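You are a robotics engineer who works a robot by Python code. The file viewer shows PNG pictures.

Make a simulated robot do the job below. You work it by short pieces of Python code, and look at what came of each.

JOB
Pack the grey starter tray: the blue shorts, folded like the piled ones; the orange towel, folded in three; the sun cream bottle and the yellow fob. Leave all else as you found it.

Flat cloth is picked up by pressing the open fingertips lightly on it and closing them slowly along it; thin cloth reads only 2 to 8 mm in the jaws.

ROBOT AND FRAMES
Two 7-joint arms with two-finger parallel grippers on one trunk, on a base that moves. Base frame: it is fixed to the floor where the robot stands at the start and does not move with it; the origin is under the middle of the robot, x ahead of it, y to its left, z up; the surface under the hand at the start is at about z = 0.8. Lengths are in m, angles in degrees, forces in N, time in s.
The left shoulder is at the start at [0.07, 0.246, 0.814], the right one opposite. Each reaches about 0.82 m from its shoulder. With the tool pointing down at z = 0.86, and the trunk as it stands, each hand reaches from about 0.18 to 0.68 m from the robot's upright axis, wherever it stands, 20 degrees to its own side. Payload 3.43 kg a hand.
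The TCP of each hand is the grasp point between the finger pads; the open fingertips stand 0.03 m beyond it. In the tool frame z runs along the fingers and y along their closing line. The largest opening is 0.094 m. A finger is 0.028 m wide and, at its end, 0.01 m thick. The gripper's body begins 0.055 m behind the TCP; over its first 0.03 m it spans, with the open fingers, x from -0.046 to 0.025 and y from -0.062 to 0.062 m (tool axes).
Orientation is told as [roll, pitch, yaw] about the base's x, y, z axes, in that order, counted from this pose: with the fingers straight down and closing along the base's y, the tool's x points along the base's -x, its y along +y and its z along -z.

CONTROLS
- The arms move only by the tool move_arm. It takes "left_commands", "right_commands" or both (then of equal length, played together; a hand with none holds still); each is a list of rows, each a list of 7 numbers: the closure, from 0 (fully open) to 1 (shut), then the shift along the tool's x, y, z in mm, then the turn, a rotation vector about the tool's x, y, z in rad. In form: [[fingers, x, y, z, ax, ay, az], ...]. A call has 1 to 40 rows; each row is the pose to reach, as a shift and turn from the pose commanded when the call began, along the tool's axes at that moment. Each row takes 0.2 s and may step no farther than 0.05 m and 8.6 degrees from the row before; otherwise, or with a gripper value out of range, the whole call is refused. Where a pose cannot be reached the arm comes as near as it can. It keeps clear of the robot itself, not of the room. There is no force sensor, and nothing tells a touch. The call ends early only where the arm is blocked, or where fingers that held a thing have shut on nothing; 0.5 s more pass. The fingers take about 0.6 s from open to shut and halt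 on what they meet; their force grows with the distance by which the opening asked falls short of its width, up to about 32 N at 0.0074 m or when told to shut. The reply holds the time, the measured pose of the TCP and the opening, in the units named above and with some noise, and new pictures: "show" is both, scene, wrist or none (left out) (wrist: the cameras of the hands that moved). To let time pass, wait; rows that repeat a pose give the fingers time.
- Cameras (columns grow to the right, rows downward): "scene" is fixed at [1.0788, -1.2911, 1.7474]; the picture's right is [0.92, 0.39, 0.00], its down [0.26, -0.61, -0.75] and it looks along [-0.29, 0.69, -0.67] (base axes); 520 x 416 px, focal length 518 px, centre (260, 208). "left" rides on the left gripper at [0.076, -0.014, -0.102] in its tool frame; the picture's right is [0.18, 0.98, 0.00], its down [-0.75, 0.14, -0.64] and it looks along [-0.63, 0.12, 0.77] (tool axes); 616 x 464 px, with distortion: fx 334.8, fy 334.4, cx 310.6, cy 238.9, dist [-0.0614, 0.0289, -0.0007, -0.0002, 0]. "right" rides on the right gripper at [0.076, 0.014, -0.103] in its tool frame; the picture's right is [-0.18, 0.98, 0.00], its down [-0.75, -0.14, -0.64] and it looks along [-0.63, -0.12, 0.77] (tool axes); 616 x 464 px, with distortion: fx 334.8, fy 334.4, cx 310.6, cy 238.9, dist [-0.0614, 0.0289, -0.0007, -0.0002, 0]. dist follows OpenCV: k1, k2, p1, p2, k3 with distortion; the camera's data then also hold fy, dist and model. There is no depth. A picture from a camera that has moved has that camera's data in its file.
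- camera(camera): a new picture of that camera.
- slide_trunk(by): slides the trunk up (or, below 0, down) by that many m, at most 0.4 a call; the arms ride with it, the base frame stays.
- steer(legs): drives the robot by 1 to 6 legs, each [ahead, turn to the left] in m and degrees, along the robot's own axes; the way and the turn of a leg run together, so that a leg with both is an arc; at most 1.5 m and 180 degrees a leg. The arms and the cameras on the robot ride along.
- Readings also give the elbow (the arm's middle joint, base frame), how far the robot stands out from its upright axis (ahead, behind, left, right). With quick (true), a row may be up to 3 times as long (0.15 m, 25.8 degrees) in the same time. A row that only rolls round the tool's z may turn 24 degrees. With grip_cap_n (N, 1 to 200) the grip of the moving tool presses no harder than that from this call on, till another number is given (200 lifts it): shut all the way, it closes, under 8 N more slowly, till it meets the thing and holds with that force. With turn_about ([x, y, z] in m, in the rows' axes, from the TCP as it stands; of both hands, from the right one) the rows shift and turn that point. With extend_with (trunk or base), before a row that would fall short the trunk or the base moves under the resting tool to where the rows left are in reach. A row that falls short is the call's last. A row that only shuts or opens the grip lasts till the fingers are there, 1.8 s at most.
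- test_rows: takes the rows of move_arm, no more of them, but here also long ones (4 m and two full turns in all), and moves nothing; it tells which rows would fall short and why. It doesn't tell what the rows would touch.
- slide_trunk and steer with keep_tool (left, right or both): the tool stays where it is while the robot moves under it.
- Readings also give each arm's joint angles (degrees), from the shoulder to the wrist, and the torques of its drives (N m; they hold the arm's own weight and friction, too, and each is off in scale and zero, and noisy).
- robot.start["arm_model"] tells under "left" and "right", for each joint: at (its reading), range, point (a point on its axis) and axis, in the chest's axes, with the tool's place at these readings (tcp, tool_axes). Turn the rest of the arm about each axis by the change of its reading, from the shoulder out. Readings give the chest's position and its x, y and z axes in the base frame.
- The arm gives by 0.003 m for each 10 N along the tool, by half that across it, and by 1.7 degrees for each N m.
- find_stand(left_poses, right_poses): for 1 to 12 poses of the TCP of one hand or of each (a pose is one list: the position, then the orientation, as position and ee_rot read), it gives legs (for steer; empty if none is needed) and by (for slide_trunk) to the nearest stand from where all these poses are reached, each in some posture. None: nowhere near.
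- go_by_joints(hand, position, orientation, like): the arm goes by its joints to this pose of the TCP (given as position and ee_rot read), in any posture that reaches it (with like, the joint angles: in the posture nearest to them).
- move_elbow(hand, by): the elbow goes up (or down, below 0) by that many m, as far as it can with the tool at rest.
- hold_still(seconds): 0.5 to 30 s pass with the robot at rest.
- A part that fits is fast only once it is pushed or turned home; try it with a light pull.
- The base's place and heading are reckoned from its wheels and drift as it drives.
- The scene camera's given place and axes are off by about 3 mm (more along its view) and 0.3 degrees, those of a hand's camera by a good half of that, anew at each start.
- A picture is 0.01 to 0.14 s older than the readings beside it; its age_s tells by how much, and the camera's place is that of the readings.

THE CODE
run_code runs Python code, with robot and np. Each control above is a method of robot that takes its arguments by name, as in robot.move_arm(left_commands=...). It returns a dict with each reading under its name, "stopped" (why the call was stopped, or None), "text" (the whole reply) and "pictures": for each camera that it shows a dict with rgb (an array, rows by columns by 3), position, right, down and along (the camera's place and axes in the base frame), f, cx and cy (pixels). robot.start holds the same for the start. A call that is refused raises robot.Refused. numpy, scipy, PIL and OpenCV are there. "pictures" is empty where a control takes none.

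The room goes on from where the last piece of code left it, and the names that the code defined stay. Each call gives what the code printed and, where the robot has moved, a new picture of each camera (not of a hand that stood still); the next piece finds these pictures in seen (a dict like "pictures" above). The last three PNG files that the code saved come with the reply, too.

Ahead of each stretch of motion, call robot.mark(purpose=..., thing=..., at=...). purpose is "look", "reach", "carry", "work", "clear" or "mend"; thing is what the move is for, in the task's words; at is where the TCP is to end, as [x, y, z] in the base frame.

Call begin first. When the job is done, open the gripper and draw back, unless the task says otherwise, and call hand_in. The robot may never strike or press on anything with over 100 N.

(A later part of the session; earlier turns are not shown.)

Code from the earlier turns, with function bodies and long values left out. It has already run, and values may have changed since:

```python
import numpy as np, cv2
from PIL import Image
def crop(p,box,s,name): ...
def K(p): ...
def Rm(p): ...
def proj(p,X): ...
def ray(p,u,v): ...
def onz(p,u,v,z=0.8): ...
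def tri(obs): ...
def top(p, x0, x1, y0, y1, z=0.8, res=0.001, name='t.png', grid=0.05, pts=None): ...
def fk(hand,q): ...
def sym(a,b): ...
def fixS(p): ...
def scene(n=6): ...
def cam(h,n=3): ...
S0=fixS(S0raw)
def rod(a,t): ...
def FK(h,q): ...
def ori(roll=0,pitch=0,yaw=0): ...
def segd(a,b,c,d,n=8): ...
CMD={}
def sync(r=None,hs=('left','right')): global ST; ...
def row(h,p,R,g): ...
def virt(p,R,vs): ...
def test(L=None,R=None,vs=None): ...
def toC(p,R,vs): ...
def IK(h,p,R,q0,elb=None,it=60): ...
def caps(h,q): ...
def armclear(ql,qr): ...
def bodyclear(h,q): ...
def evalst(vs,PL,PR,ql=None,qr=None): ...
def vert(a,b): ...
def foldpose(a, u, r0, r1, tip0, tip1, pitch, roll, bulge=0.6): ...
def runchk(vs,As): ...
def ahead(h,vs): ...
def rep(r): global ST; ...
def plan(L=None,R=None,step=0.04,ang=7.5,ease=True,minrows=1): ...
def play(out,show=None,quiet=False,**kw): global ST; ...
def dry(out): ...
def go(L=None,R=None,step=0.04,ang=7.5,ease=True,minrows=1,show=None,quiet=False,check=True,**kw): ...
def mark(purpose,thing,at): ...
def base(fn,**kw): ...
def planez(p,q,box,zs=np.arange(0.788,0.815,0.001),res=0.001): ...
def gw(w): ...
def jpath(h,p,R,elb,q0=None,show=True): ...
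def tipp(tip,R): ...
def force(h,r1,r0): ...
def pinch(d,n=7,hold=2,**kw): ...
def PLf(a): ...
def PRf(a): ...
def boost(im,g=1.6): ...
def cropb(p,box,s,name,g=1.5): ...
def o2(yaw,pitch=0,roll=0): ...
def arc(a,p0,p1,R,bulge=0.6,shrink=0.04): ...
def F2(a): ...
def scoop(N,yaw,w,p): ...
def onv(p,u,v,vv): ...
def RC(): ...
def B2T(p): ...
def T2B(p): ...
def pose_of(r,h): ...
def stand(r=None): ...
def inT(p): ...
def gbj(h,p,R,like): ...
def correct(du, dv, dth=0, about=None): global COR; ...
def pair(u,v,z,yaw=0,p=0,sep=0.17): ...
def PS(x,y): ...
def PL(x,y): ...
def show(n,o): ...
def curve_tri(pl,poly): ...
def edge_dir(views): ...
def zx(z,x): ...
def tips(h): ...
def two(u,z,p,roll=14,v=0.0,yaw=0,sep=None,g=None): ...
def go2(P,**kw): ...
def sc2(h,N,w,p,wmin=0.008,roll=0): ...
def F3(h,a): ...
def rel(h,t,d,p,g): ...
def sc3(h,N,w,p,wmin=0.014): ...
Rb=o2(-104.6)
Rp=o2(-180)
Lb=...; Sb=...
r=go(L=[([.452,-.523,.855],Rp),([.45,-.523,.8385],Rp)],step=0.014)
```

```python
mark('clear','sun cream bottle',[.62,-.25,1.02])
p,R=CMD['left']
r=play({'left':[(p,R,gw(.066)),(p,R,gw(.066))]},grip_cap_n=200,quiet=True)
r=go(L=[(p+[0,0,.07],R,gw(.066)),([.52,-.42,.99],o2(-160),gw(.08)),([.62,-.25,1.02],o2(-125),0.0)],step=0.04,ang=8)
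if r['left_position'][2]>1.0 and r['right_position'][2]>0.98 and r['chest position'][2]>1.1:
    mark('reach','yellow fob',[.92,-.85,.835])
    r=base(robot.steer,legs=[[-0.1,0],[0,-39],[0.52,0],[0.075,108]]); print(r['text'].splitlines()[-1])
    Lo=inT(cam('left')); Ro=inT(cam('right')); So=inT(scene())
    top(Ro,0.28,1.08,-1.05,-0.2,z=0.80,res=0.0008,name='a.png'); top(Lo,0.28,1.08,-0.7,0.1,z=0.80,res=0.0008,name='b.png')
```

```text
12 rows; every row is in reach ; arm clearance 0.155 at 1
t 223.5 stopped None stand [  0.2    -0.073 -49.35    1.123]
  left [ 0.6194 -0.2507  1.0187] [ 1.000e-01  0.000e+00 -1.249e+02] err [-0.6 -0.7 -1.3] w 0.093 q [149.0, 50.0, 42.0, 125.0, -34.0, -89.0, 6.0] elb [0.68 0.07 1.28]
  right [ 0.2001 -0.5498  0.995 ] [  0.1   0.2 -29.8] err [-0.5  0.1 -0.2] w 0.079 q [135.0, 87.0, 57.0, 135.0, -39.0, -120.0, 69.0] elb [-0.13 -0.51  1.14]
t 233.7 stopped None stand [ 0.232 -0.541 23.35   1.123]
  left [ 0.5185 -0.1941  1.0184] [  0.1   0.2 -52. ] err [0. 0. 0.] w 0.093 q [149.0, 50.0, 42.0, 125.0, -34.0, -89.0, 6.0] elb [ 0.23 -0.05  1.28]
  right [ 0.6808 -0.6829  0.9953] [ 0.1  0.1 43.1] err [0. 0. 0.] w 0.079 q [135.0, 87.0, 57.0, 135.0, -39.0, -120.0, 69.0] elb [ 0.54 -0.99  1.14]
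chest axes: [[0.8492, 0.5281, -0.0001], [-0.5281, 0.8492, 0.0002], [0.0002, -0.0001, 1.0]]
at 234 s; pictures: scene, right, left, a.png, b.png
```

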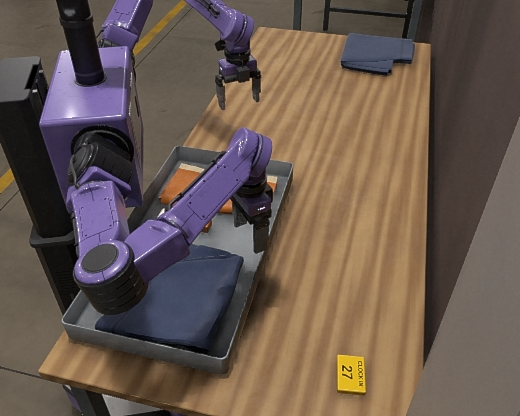

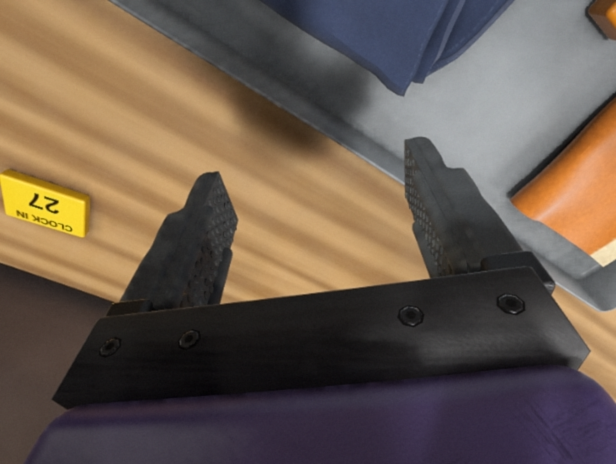

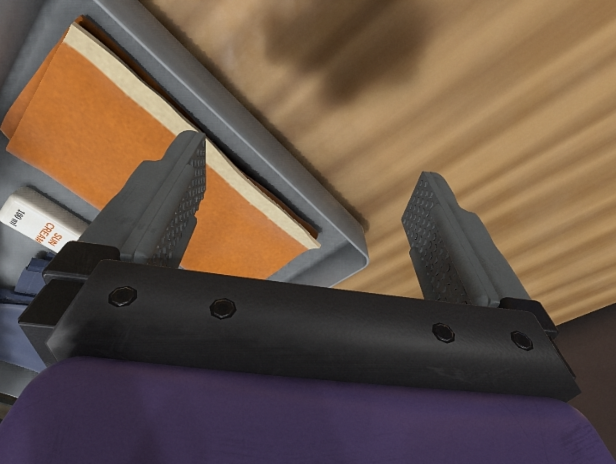

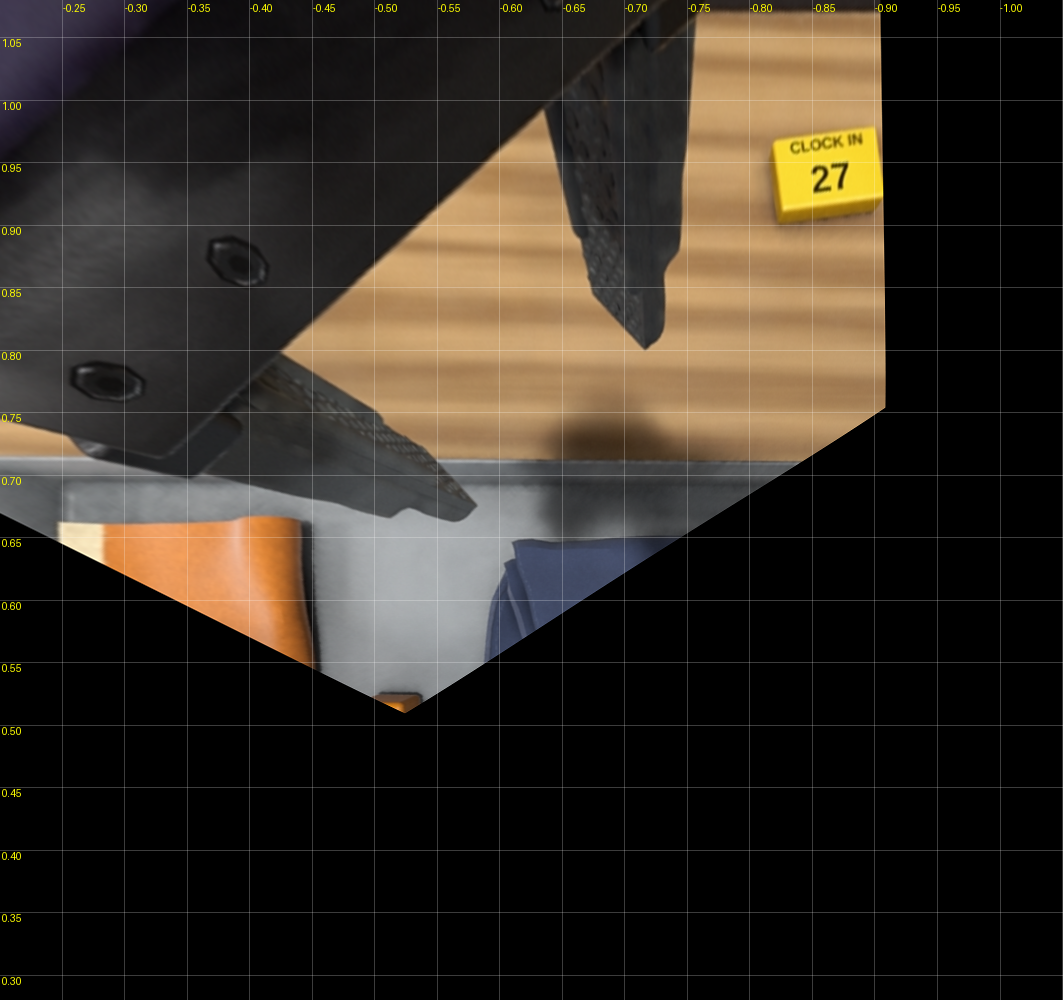

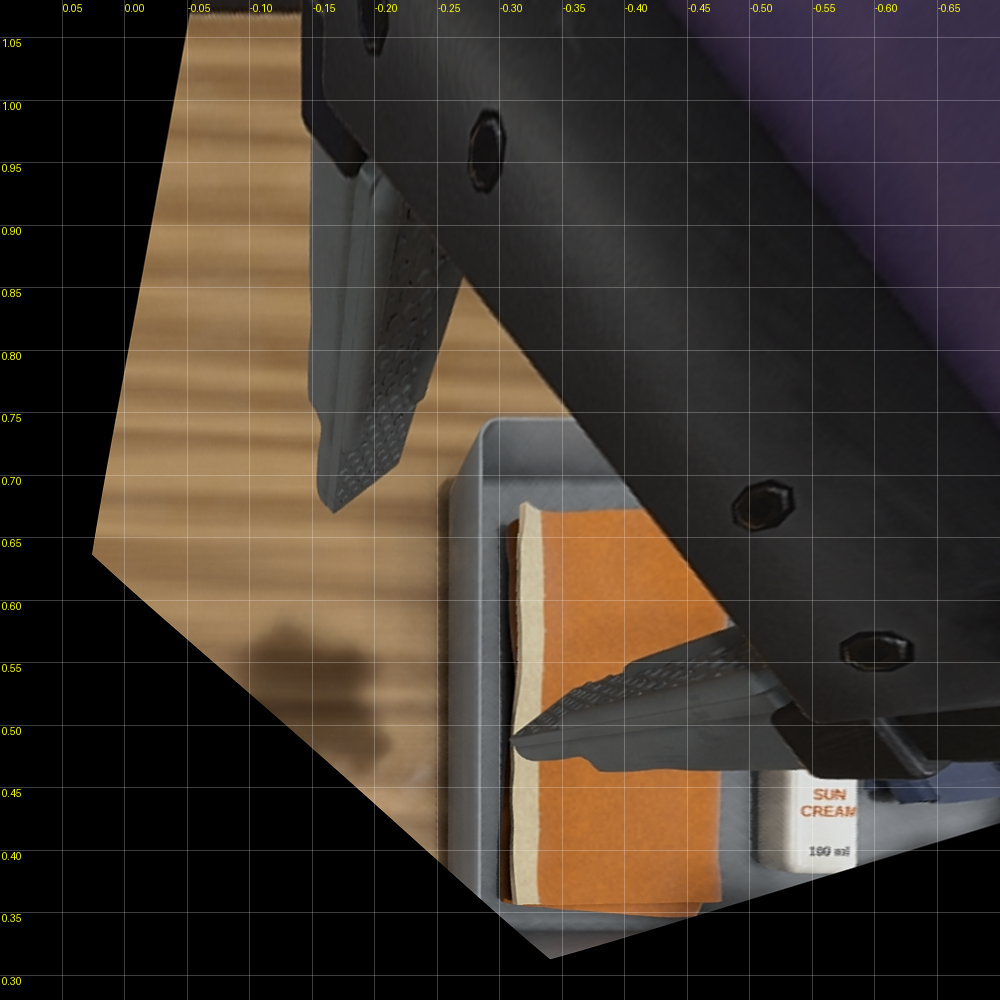

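```python
correct(0.010,-0.003)
Rf_=o2(98)
r=go(R=[([.86,-.84,.95],o2(85),gw(.082)),([.922,-.862,.895],Rf_,gw(.082))],ang=8)
Ro=inT(cam('right',4)); So=inT(scene())
top(Ro,0.85,1.0,-0.93,-0.77,z=0.812,res=0.00025,name='a.png',grid=0.02)
print([onz(inT(S0),x/2.5-.5,y/2.5-.5,0.812).round(3) for x,y in[(843,886),(912,892),(914,982),(843,974)]])
```

```text
10 rows; every row is in reach ; arm clearance 0.393 at 0
t 236.4 stopped None stand [ 0.222 -0.538 23.35   1.123]
  left [ 0.5082 -0.1912  1.0185] [  0.2   0.2 -52.1] err [-0.3 -0.1  0.1] w 0.093 q [149.0, 50.0, 42.0, 125.0, -34.0, -89.0, 6.0] elb [ 0.22 -0.04  1.28]
  right [ 0.9215 -0.8617  0.8952] [ 0.1  0.1 98. ] err [-0.5  0.3  0.2] w 0.0819 q [115.0, 69.0, 47.0, 67.0, -47.0, -91.0, -54.0] elb [ 0.6  -0.93  1.16]
[array([ 0.889, -0.815,  0.812]), array([ 0.944, -0.807,  0.812]), array([ 0.954, -0.886,  0.812]), array([ 0.9  , -0.893,  0.812])]
at 236 s; pictures: scene, right, a.png
```

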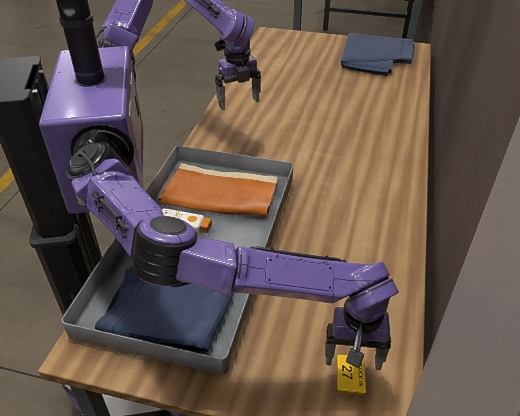

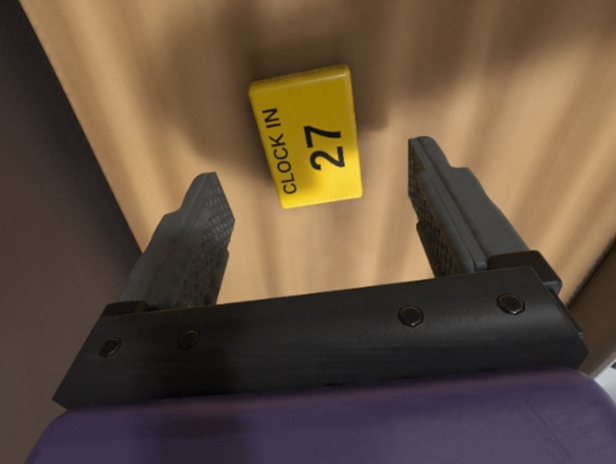

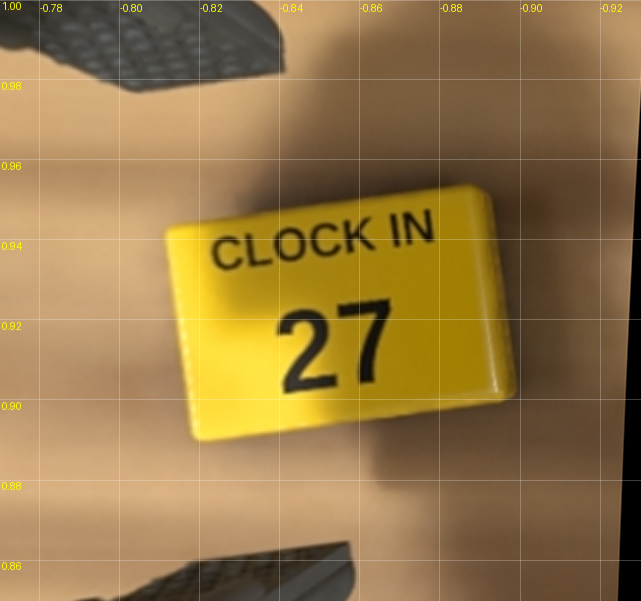

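```python
Rf_=o2(97.8); Rq=o2(90)
r=go(R=[([.922,-.855,.852],Rf_,gw(.078)),([.922,-.854,.8325],Rf_,gw(.074))],step=0.02,quiet=True)
r=play({'right':[(CMD['right'][0],Rf_,1.0)]},grip_cap_n=15)
if 0.048<r['right_gripper_width']<0.06:
    mark('carry','yellow fob',[.60,-.523,.836])
    r=go(R=[([.912,-.845,.885],Rf_),([.79,-.70,.94],o2(95)),([.64,-.555,.93],Rq),([.60,-.523,.875],Rq)],step=0.038)
    Ro=inT(cam('right')); So=inT(scene(3)); cropb(So,(110,130,310,300),5,'b.png',1.2); top(Ro,0.42,0.74,-0.66,-0.36,z=0.806,res=0.0005,name='a.png')
```

```text
5 rows; every row is in reach ; arm clearance 0.393 at 0
t 239.8 stopped None stand [ 0.222 -0.538 23.35   1.123]
  left [ 0.5084 -0.1909  1.0183] [  0.1   0.2 -52. ] err [-0.1  0.2 -0.1] w 0.093 q [149.0, 50.0, 42.0, 125.0, -34.0, -89.0, 6.0] elb [ 0.22 -0.04  1.28]
  right [ 0.9221 -0.8538  0.8325] [ 0.  0. 98.] err [0.1 0.2 0. ] w 0.0542 q [107.0, 66.0, 46.0, 65.0, -48.0, -79.0, -60.0] elb [ 0.61 -0.91  1.14]
16 rows; every row is in reach ; arm clearance 0.242 at 15
t 243.5 stopped None stand [ 0.222 -0.538 23.35   1.123]
  left [ 0.5084 -0.1909  1.0183] [  0.1   0.2 -52. ] err [-0.1  0.2 -0.1] w 0.093 q [149.0, 50.0, 42.0, 125.0, -34.0, -89.0, 6.0] elb [ 0.22 -0.04  1.28]
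  right [ 0.5998 -0.523   0.8753] [ 0.  -0.2 90.1] err [-0.2 -0.   0.3] w 0.0542 q [119.0, 44.0, 51.0, 133.0, -66.0, -74.0, 35.0] elb [ 0.65 -0.82  1.22]
at 244 s; pictures: scene, right, b.png, a.png
```

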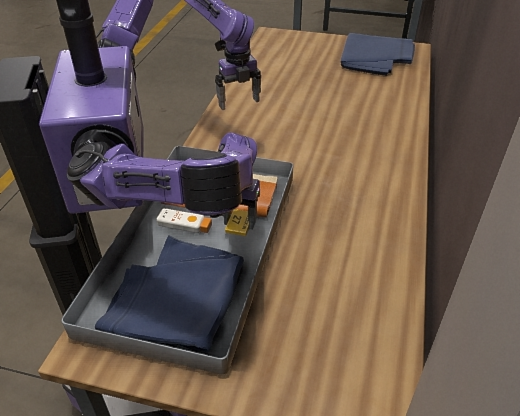

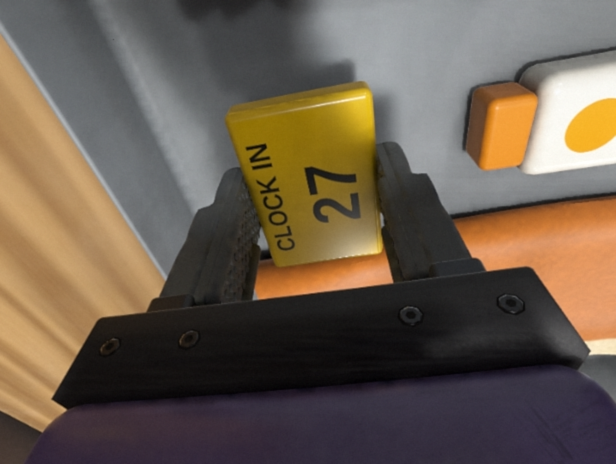

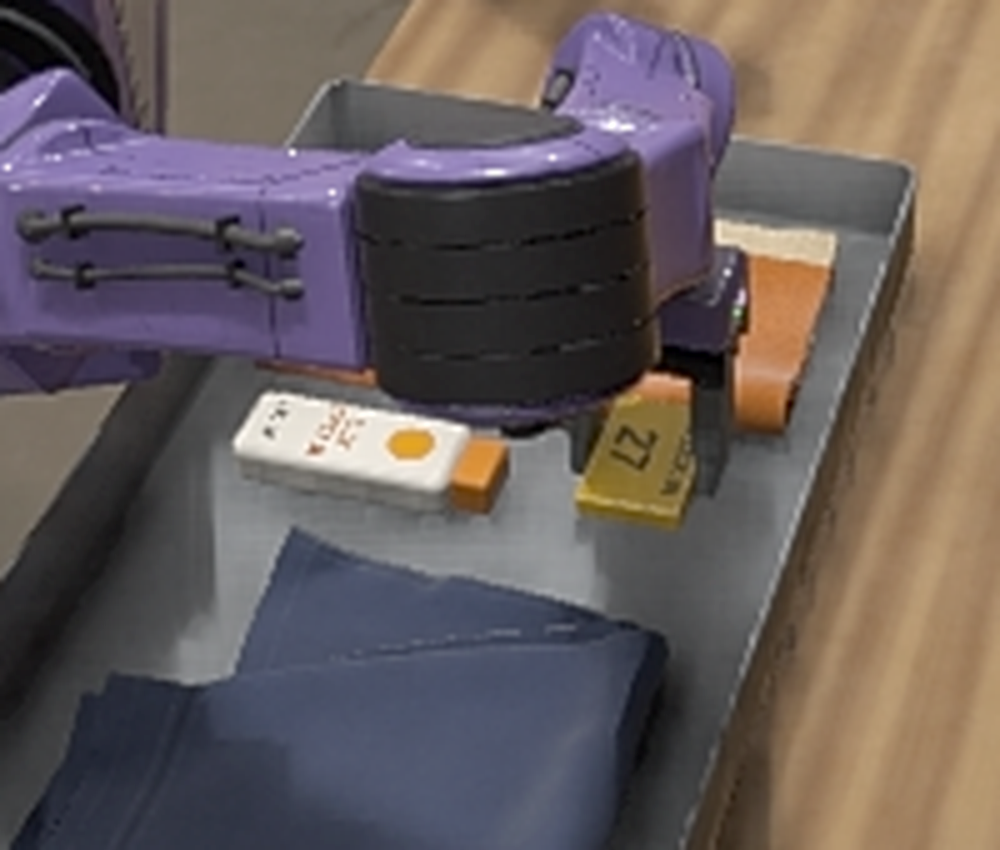

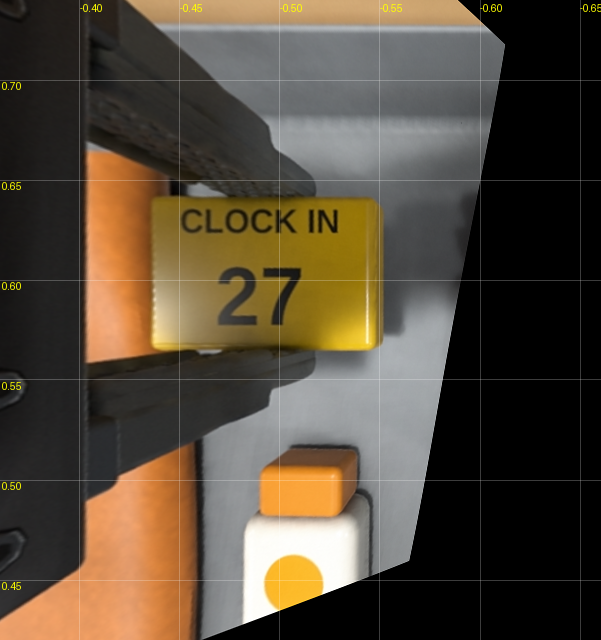

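```python
r=go(R=[([.60,-.524,.848],Rq),([.60,-.524,.8348],Rq)],step=0.014)
mark('clear','yellow fob',[.70,-.66,1.08])
p,R=CMD['right']
r=play({'right':[(p,R,gw(.072)),(p,R,gw(.072))]},grip_cap_n=200,quiet=True)
r=go(R=[(p+[0.003,0,.075],R,gw(.074)),([.70,-.66,1.08],o2(90),0.0)],step=0.04)
So=inT(scene()); Ro=inT(cam('right',4)); Lo=inT(cam('left',4))
cropb(So,(40,130,320,390),4,'a.png',1.15)
top(Ro,0.28,0.74,-0.8,-0.2,z=0.812,res=0.0006,name='b.png')
d=np.abs(So['rgb'].astype(int)-S0['rgb'].astype(int)).sum(2); Image.fromarray(np.clip(d*3,0,255).astype(np.uint8)).resize((1040,832)).save('c.png')
```

```text
5 rows; every row is in reach ; arm clearance 0.243 at 0
t 244.9 stopped None stand [ 0.222 -0.538 23.35   1.122]
  left [ 0.5083 -0.1909  1.0184] [  0.2   0.2 -52.1] err [-0.2  0.2  0. ] w 0.093 q [149.0, 50.0, 42.0, 125.0, -34.0, -89.0, 6.0] elb [ 0.22 -0.04  1.28]
  right [ 0.5999 -0.5237  0.8363] [ 0.1 -0.1 90.1] err [-0.1  0.3  1.5] w 0.0542 q [113.0, 42.0, 49.0, 131.0, -74.0, -70.0, 36.0] elb [ 0.66 -0.81  1.2 ]
10 rows; every row is in reach ; arm clearance 0.243 at 1
t 248.1 stopped None stand [ 0.222 -0.538 23.35   1.122]
  left [ 0.5085 -0.191   1.0182] [  0.1   0.2 -52. ] err [ 0.   0.1 -0.2] w 0.093 q [149.0, 50.0, 42.0, 125.0, -34.0, -89.0, 6.0] elb [ 0.22 -0.04  1.28]
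  right [ 0.6996 -0.6599  1.0802] [ 0.1 -0.1 90.1] err [-0.4  0.1  0.2] w 0.0927 q [153.0, 73.0, 49.0, 122.0, -24.0, -122.0, 20.0] elb [ 0.55 -0.96  1.21]
at 248 s; pictures: scene, right, a.png, b.png, c.png
```

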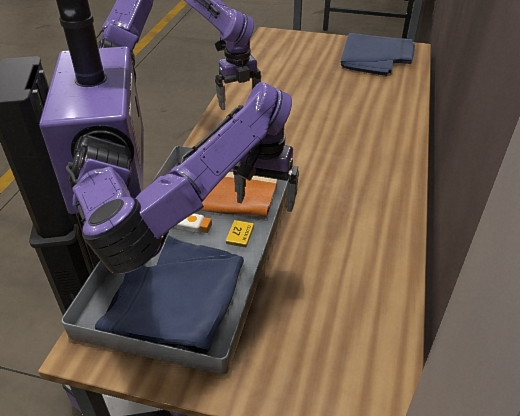

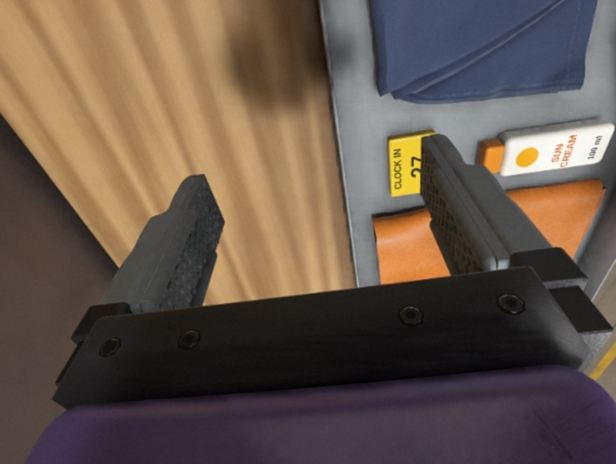

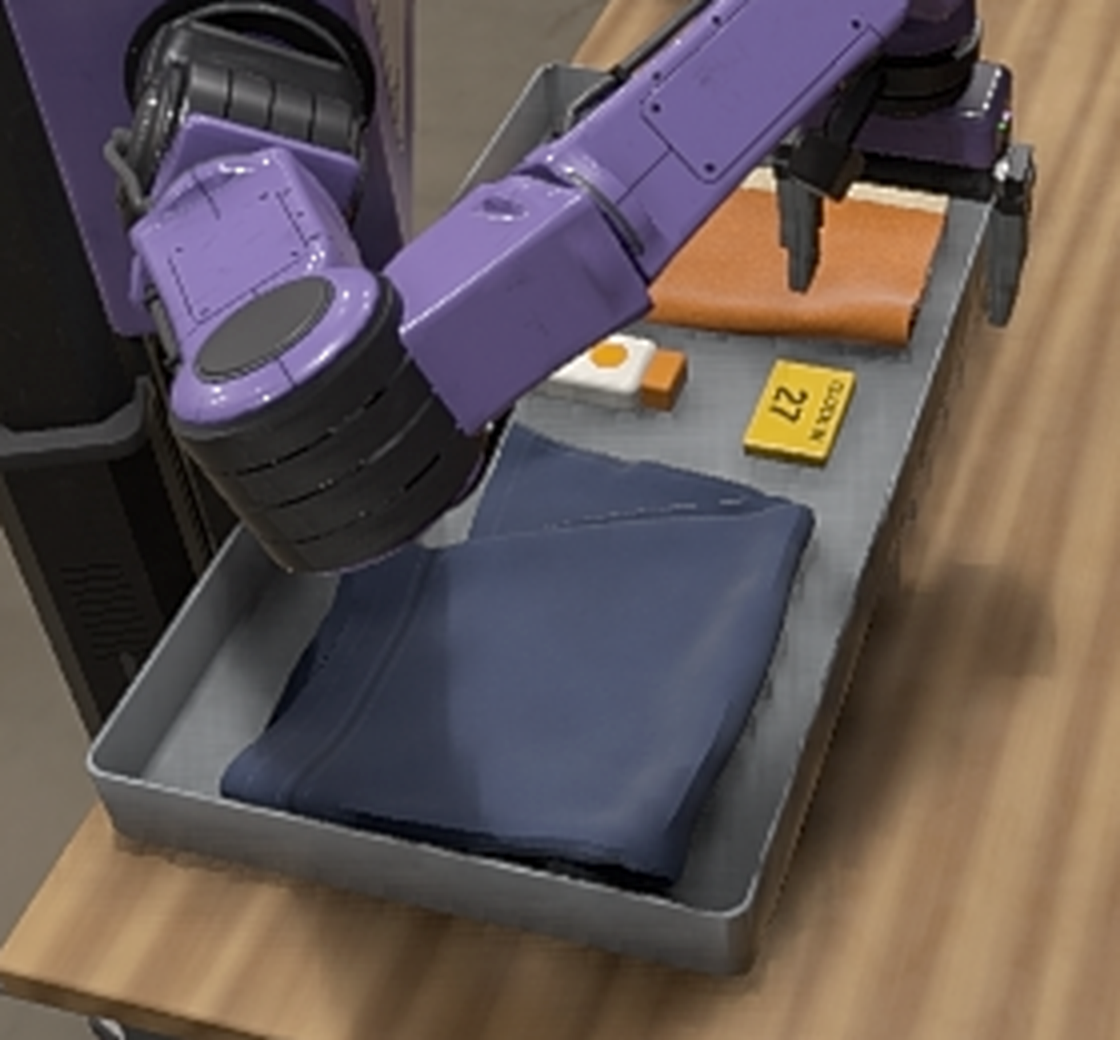

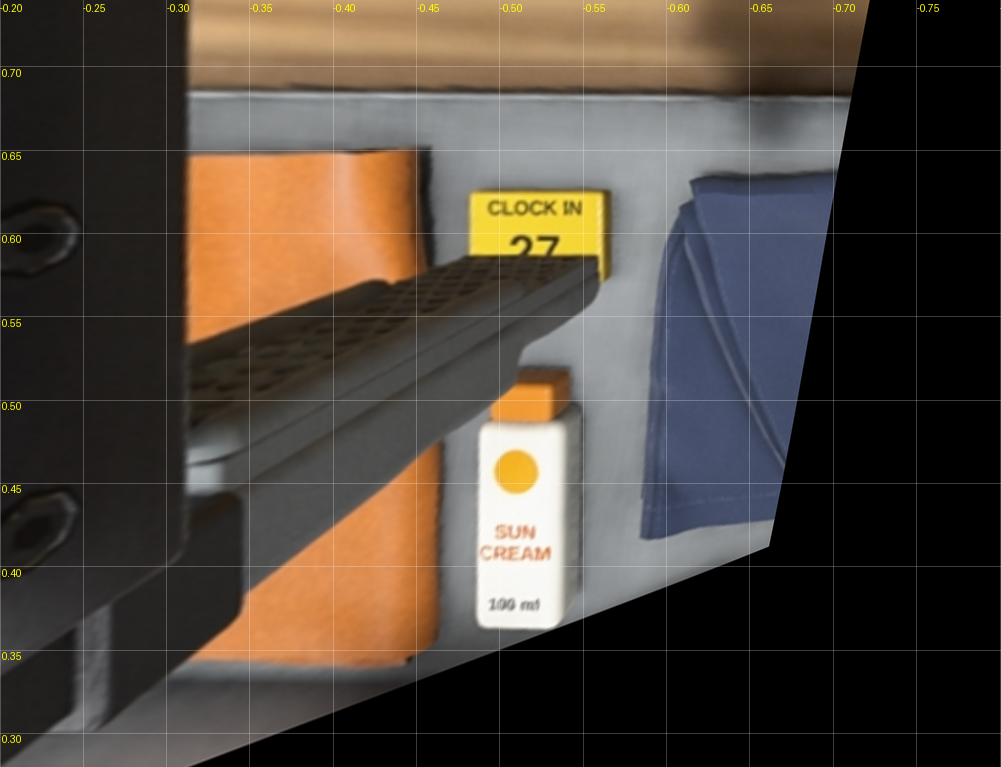

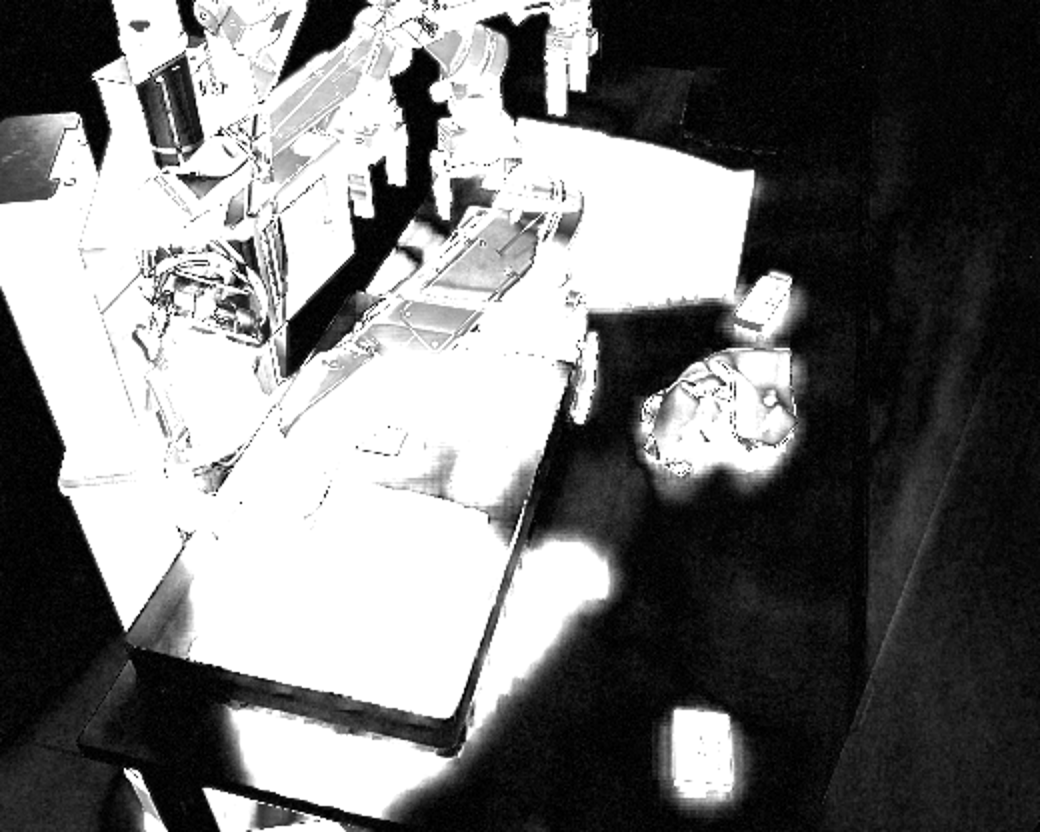

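Request:
hand_in()

```text
Handed in.
```

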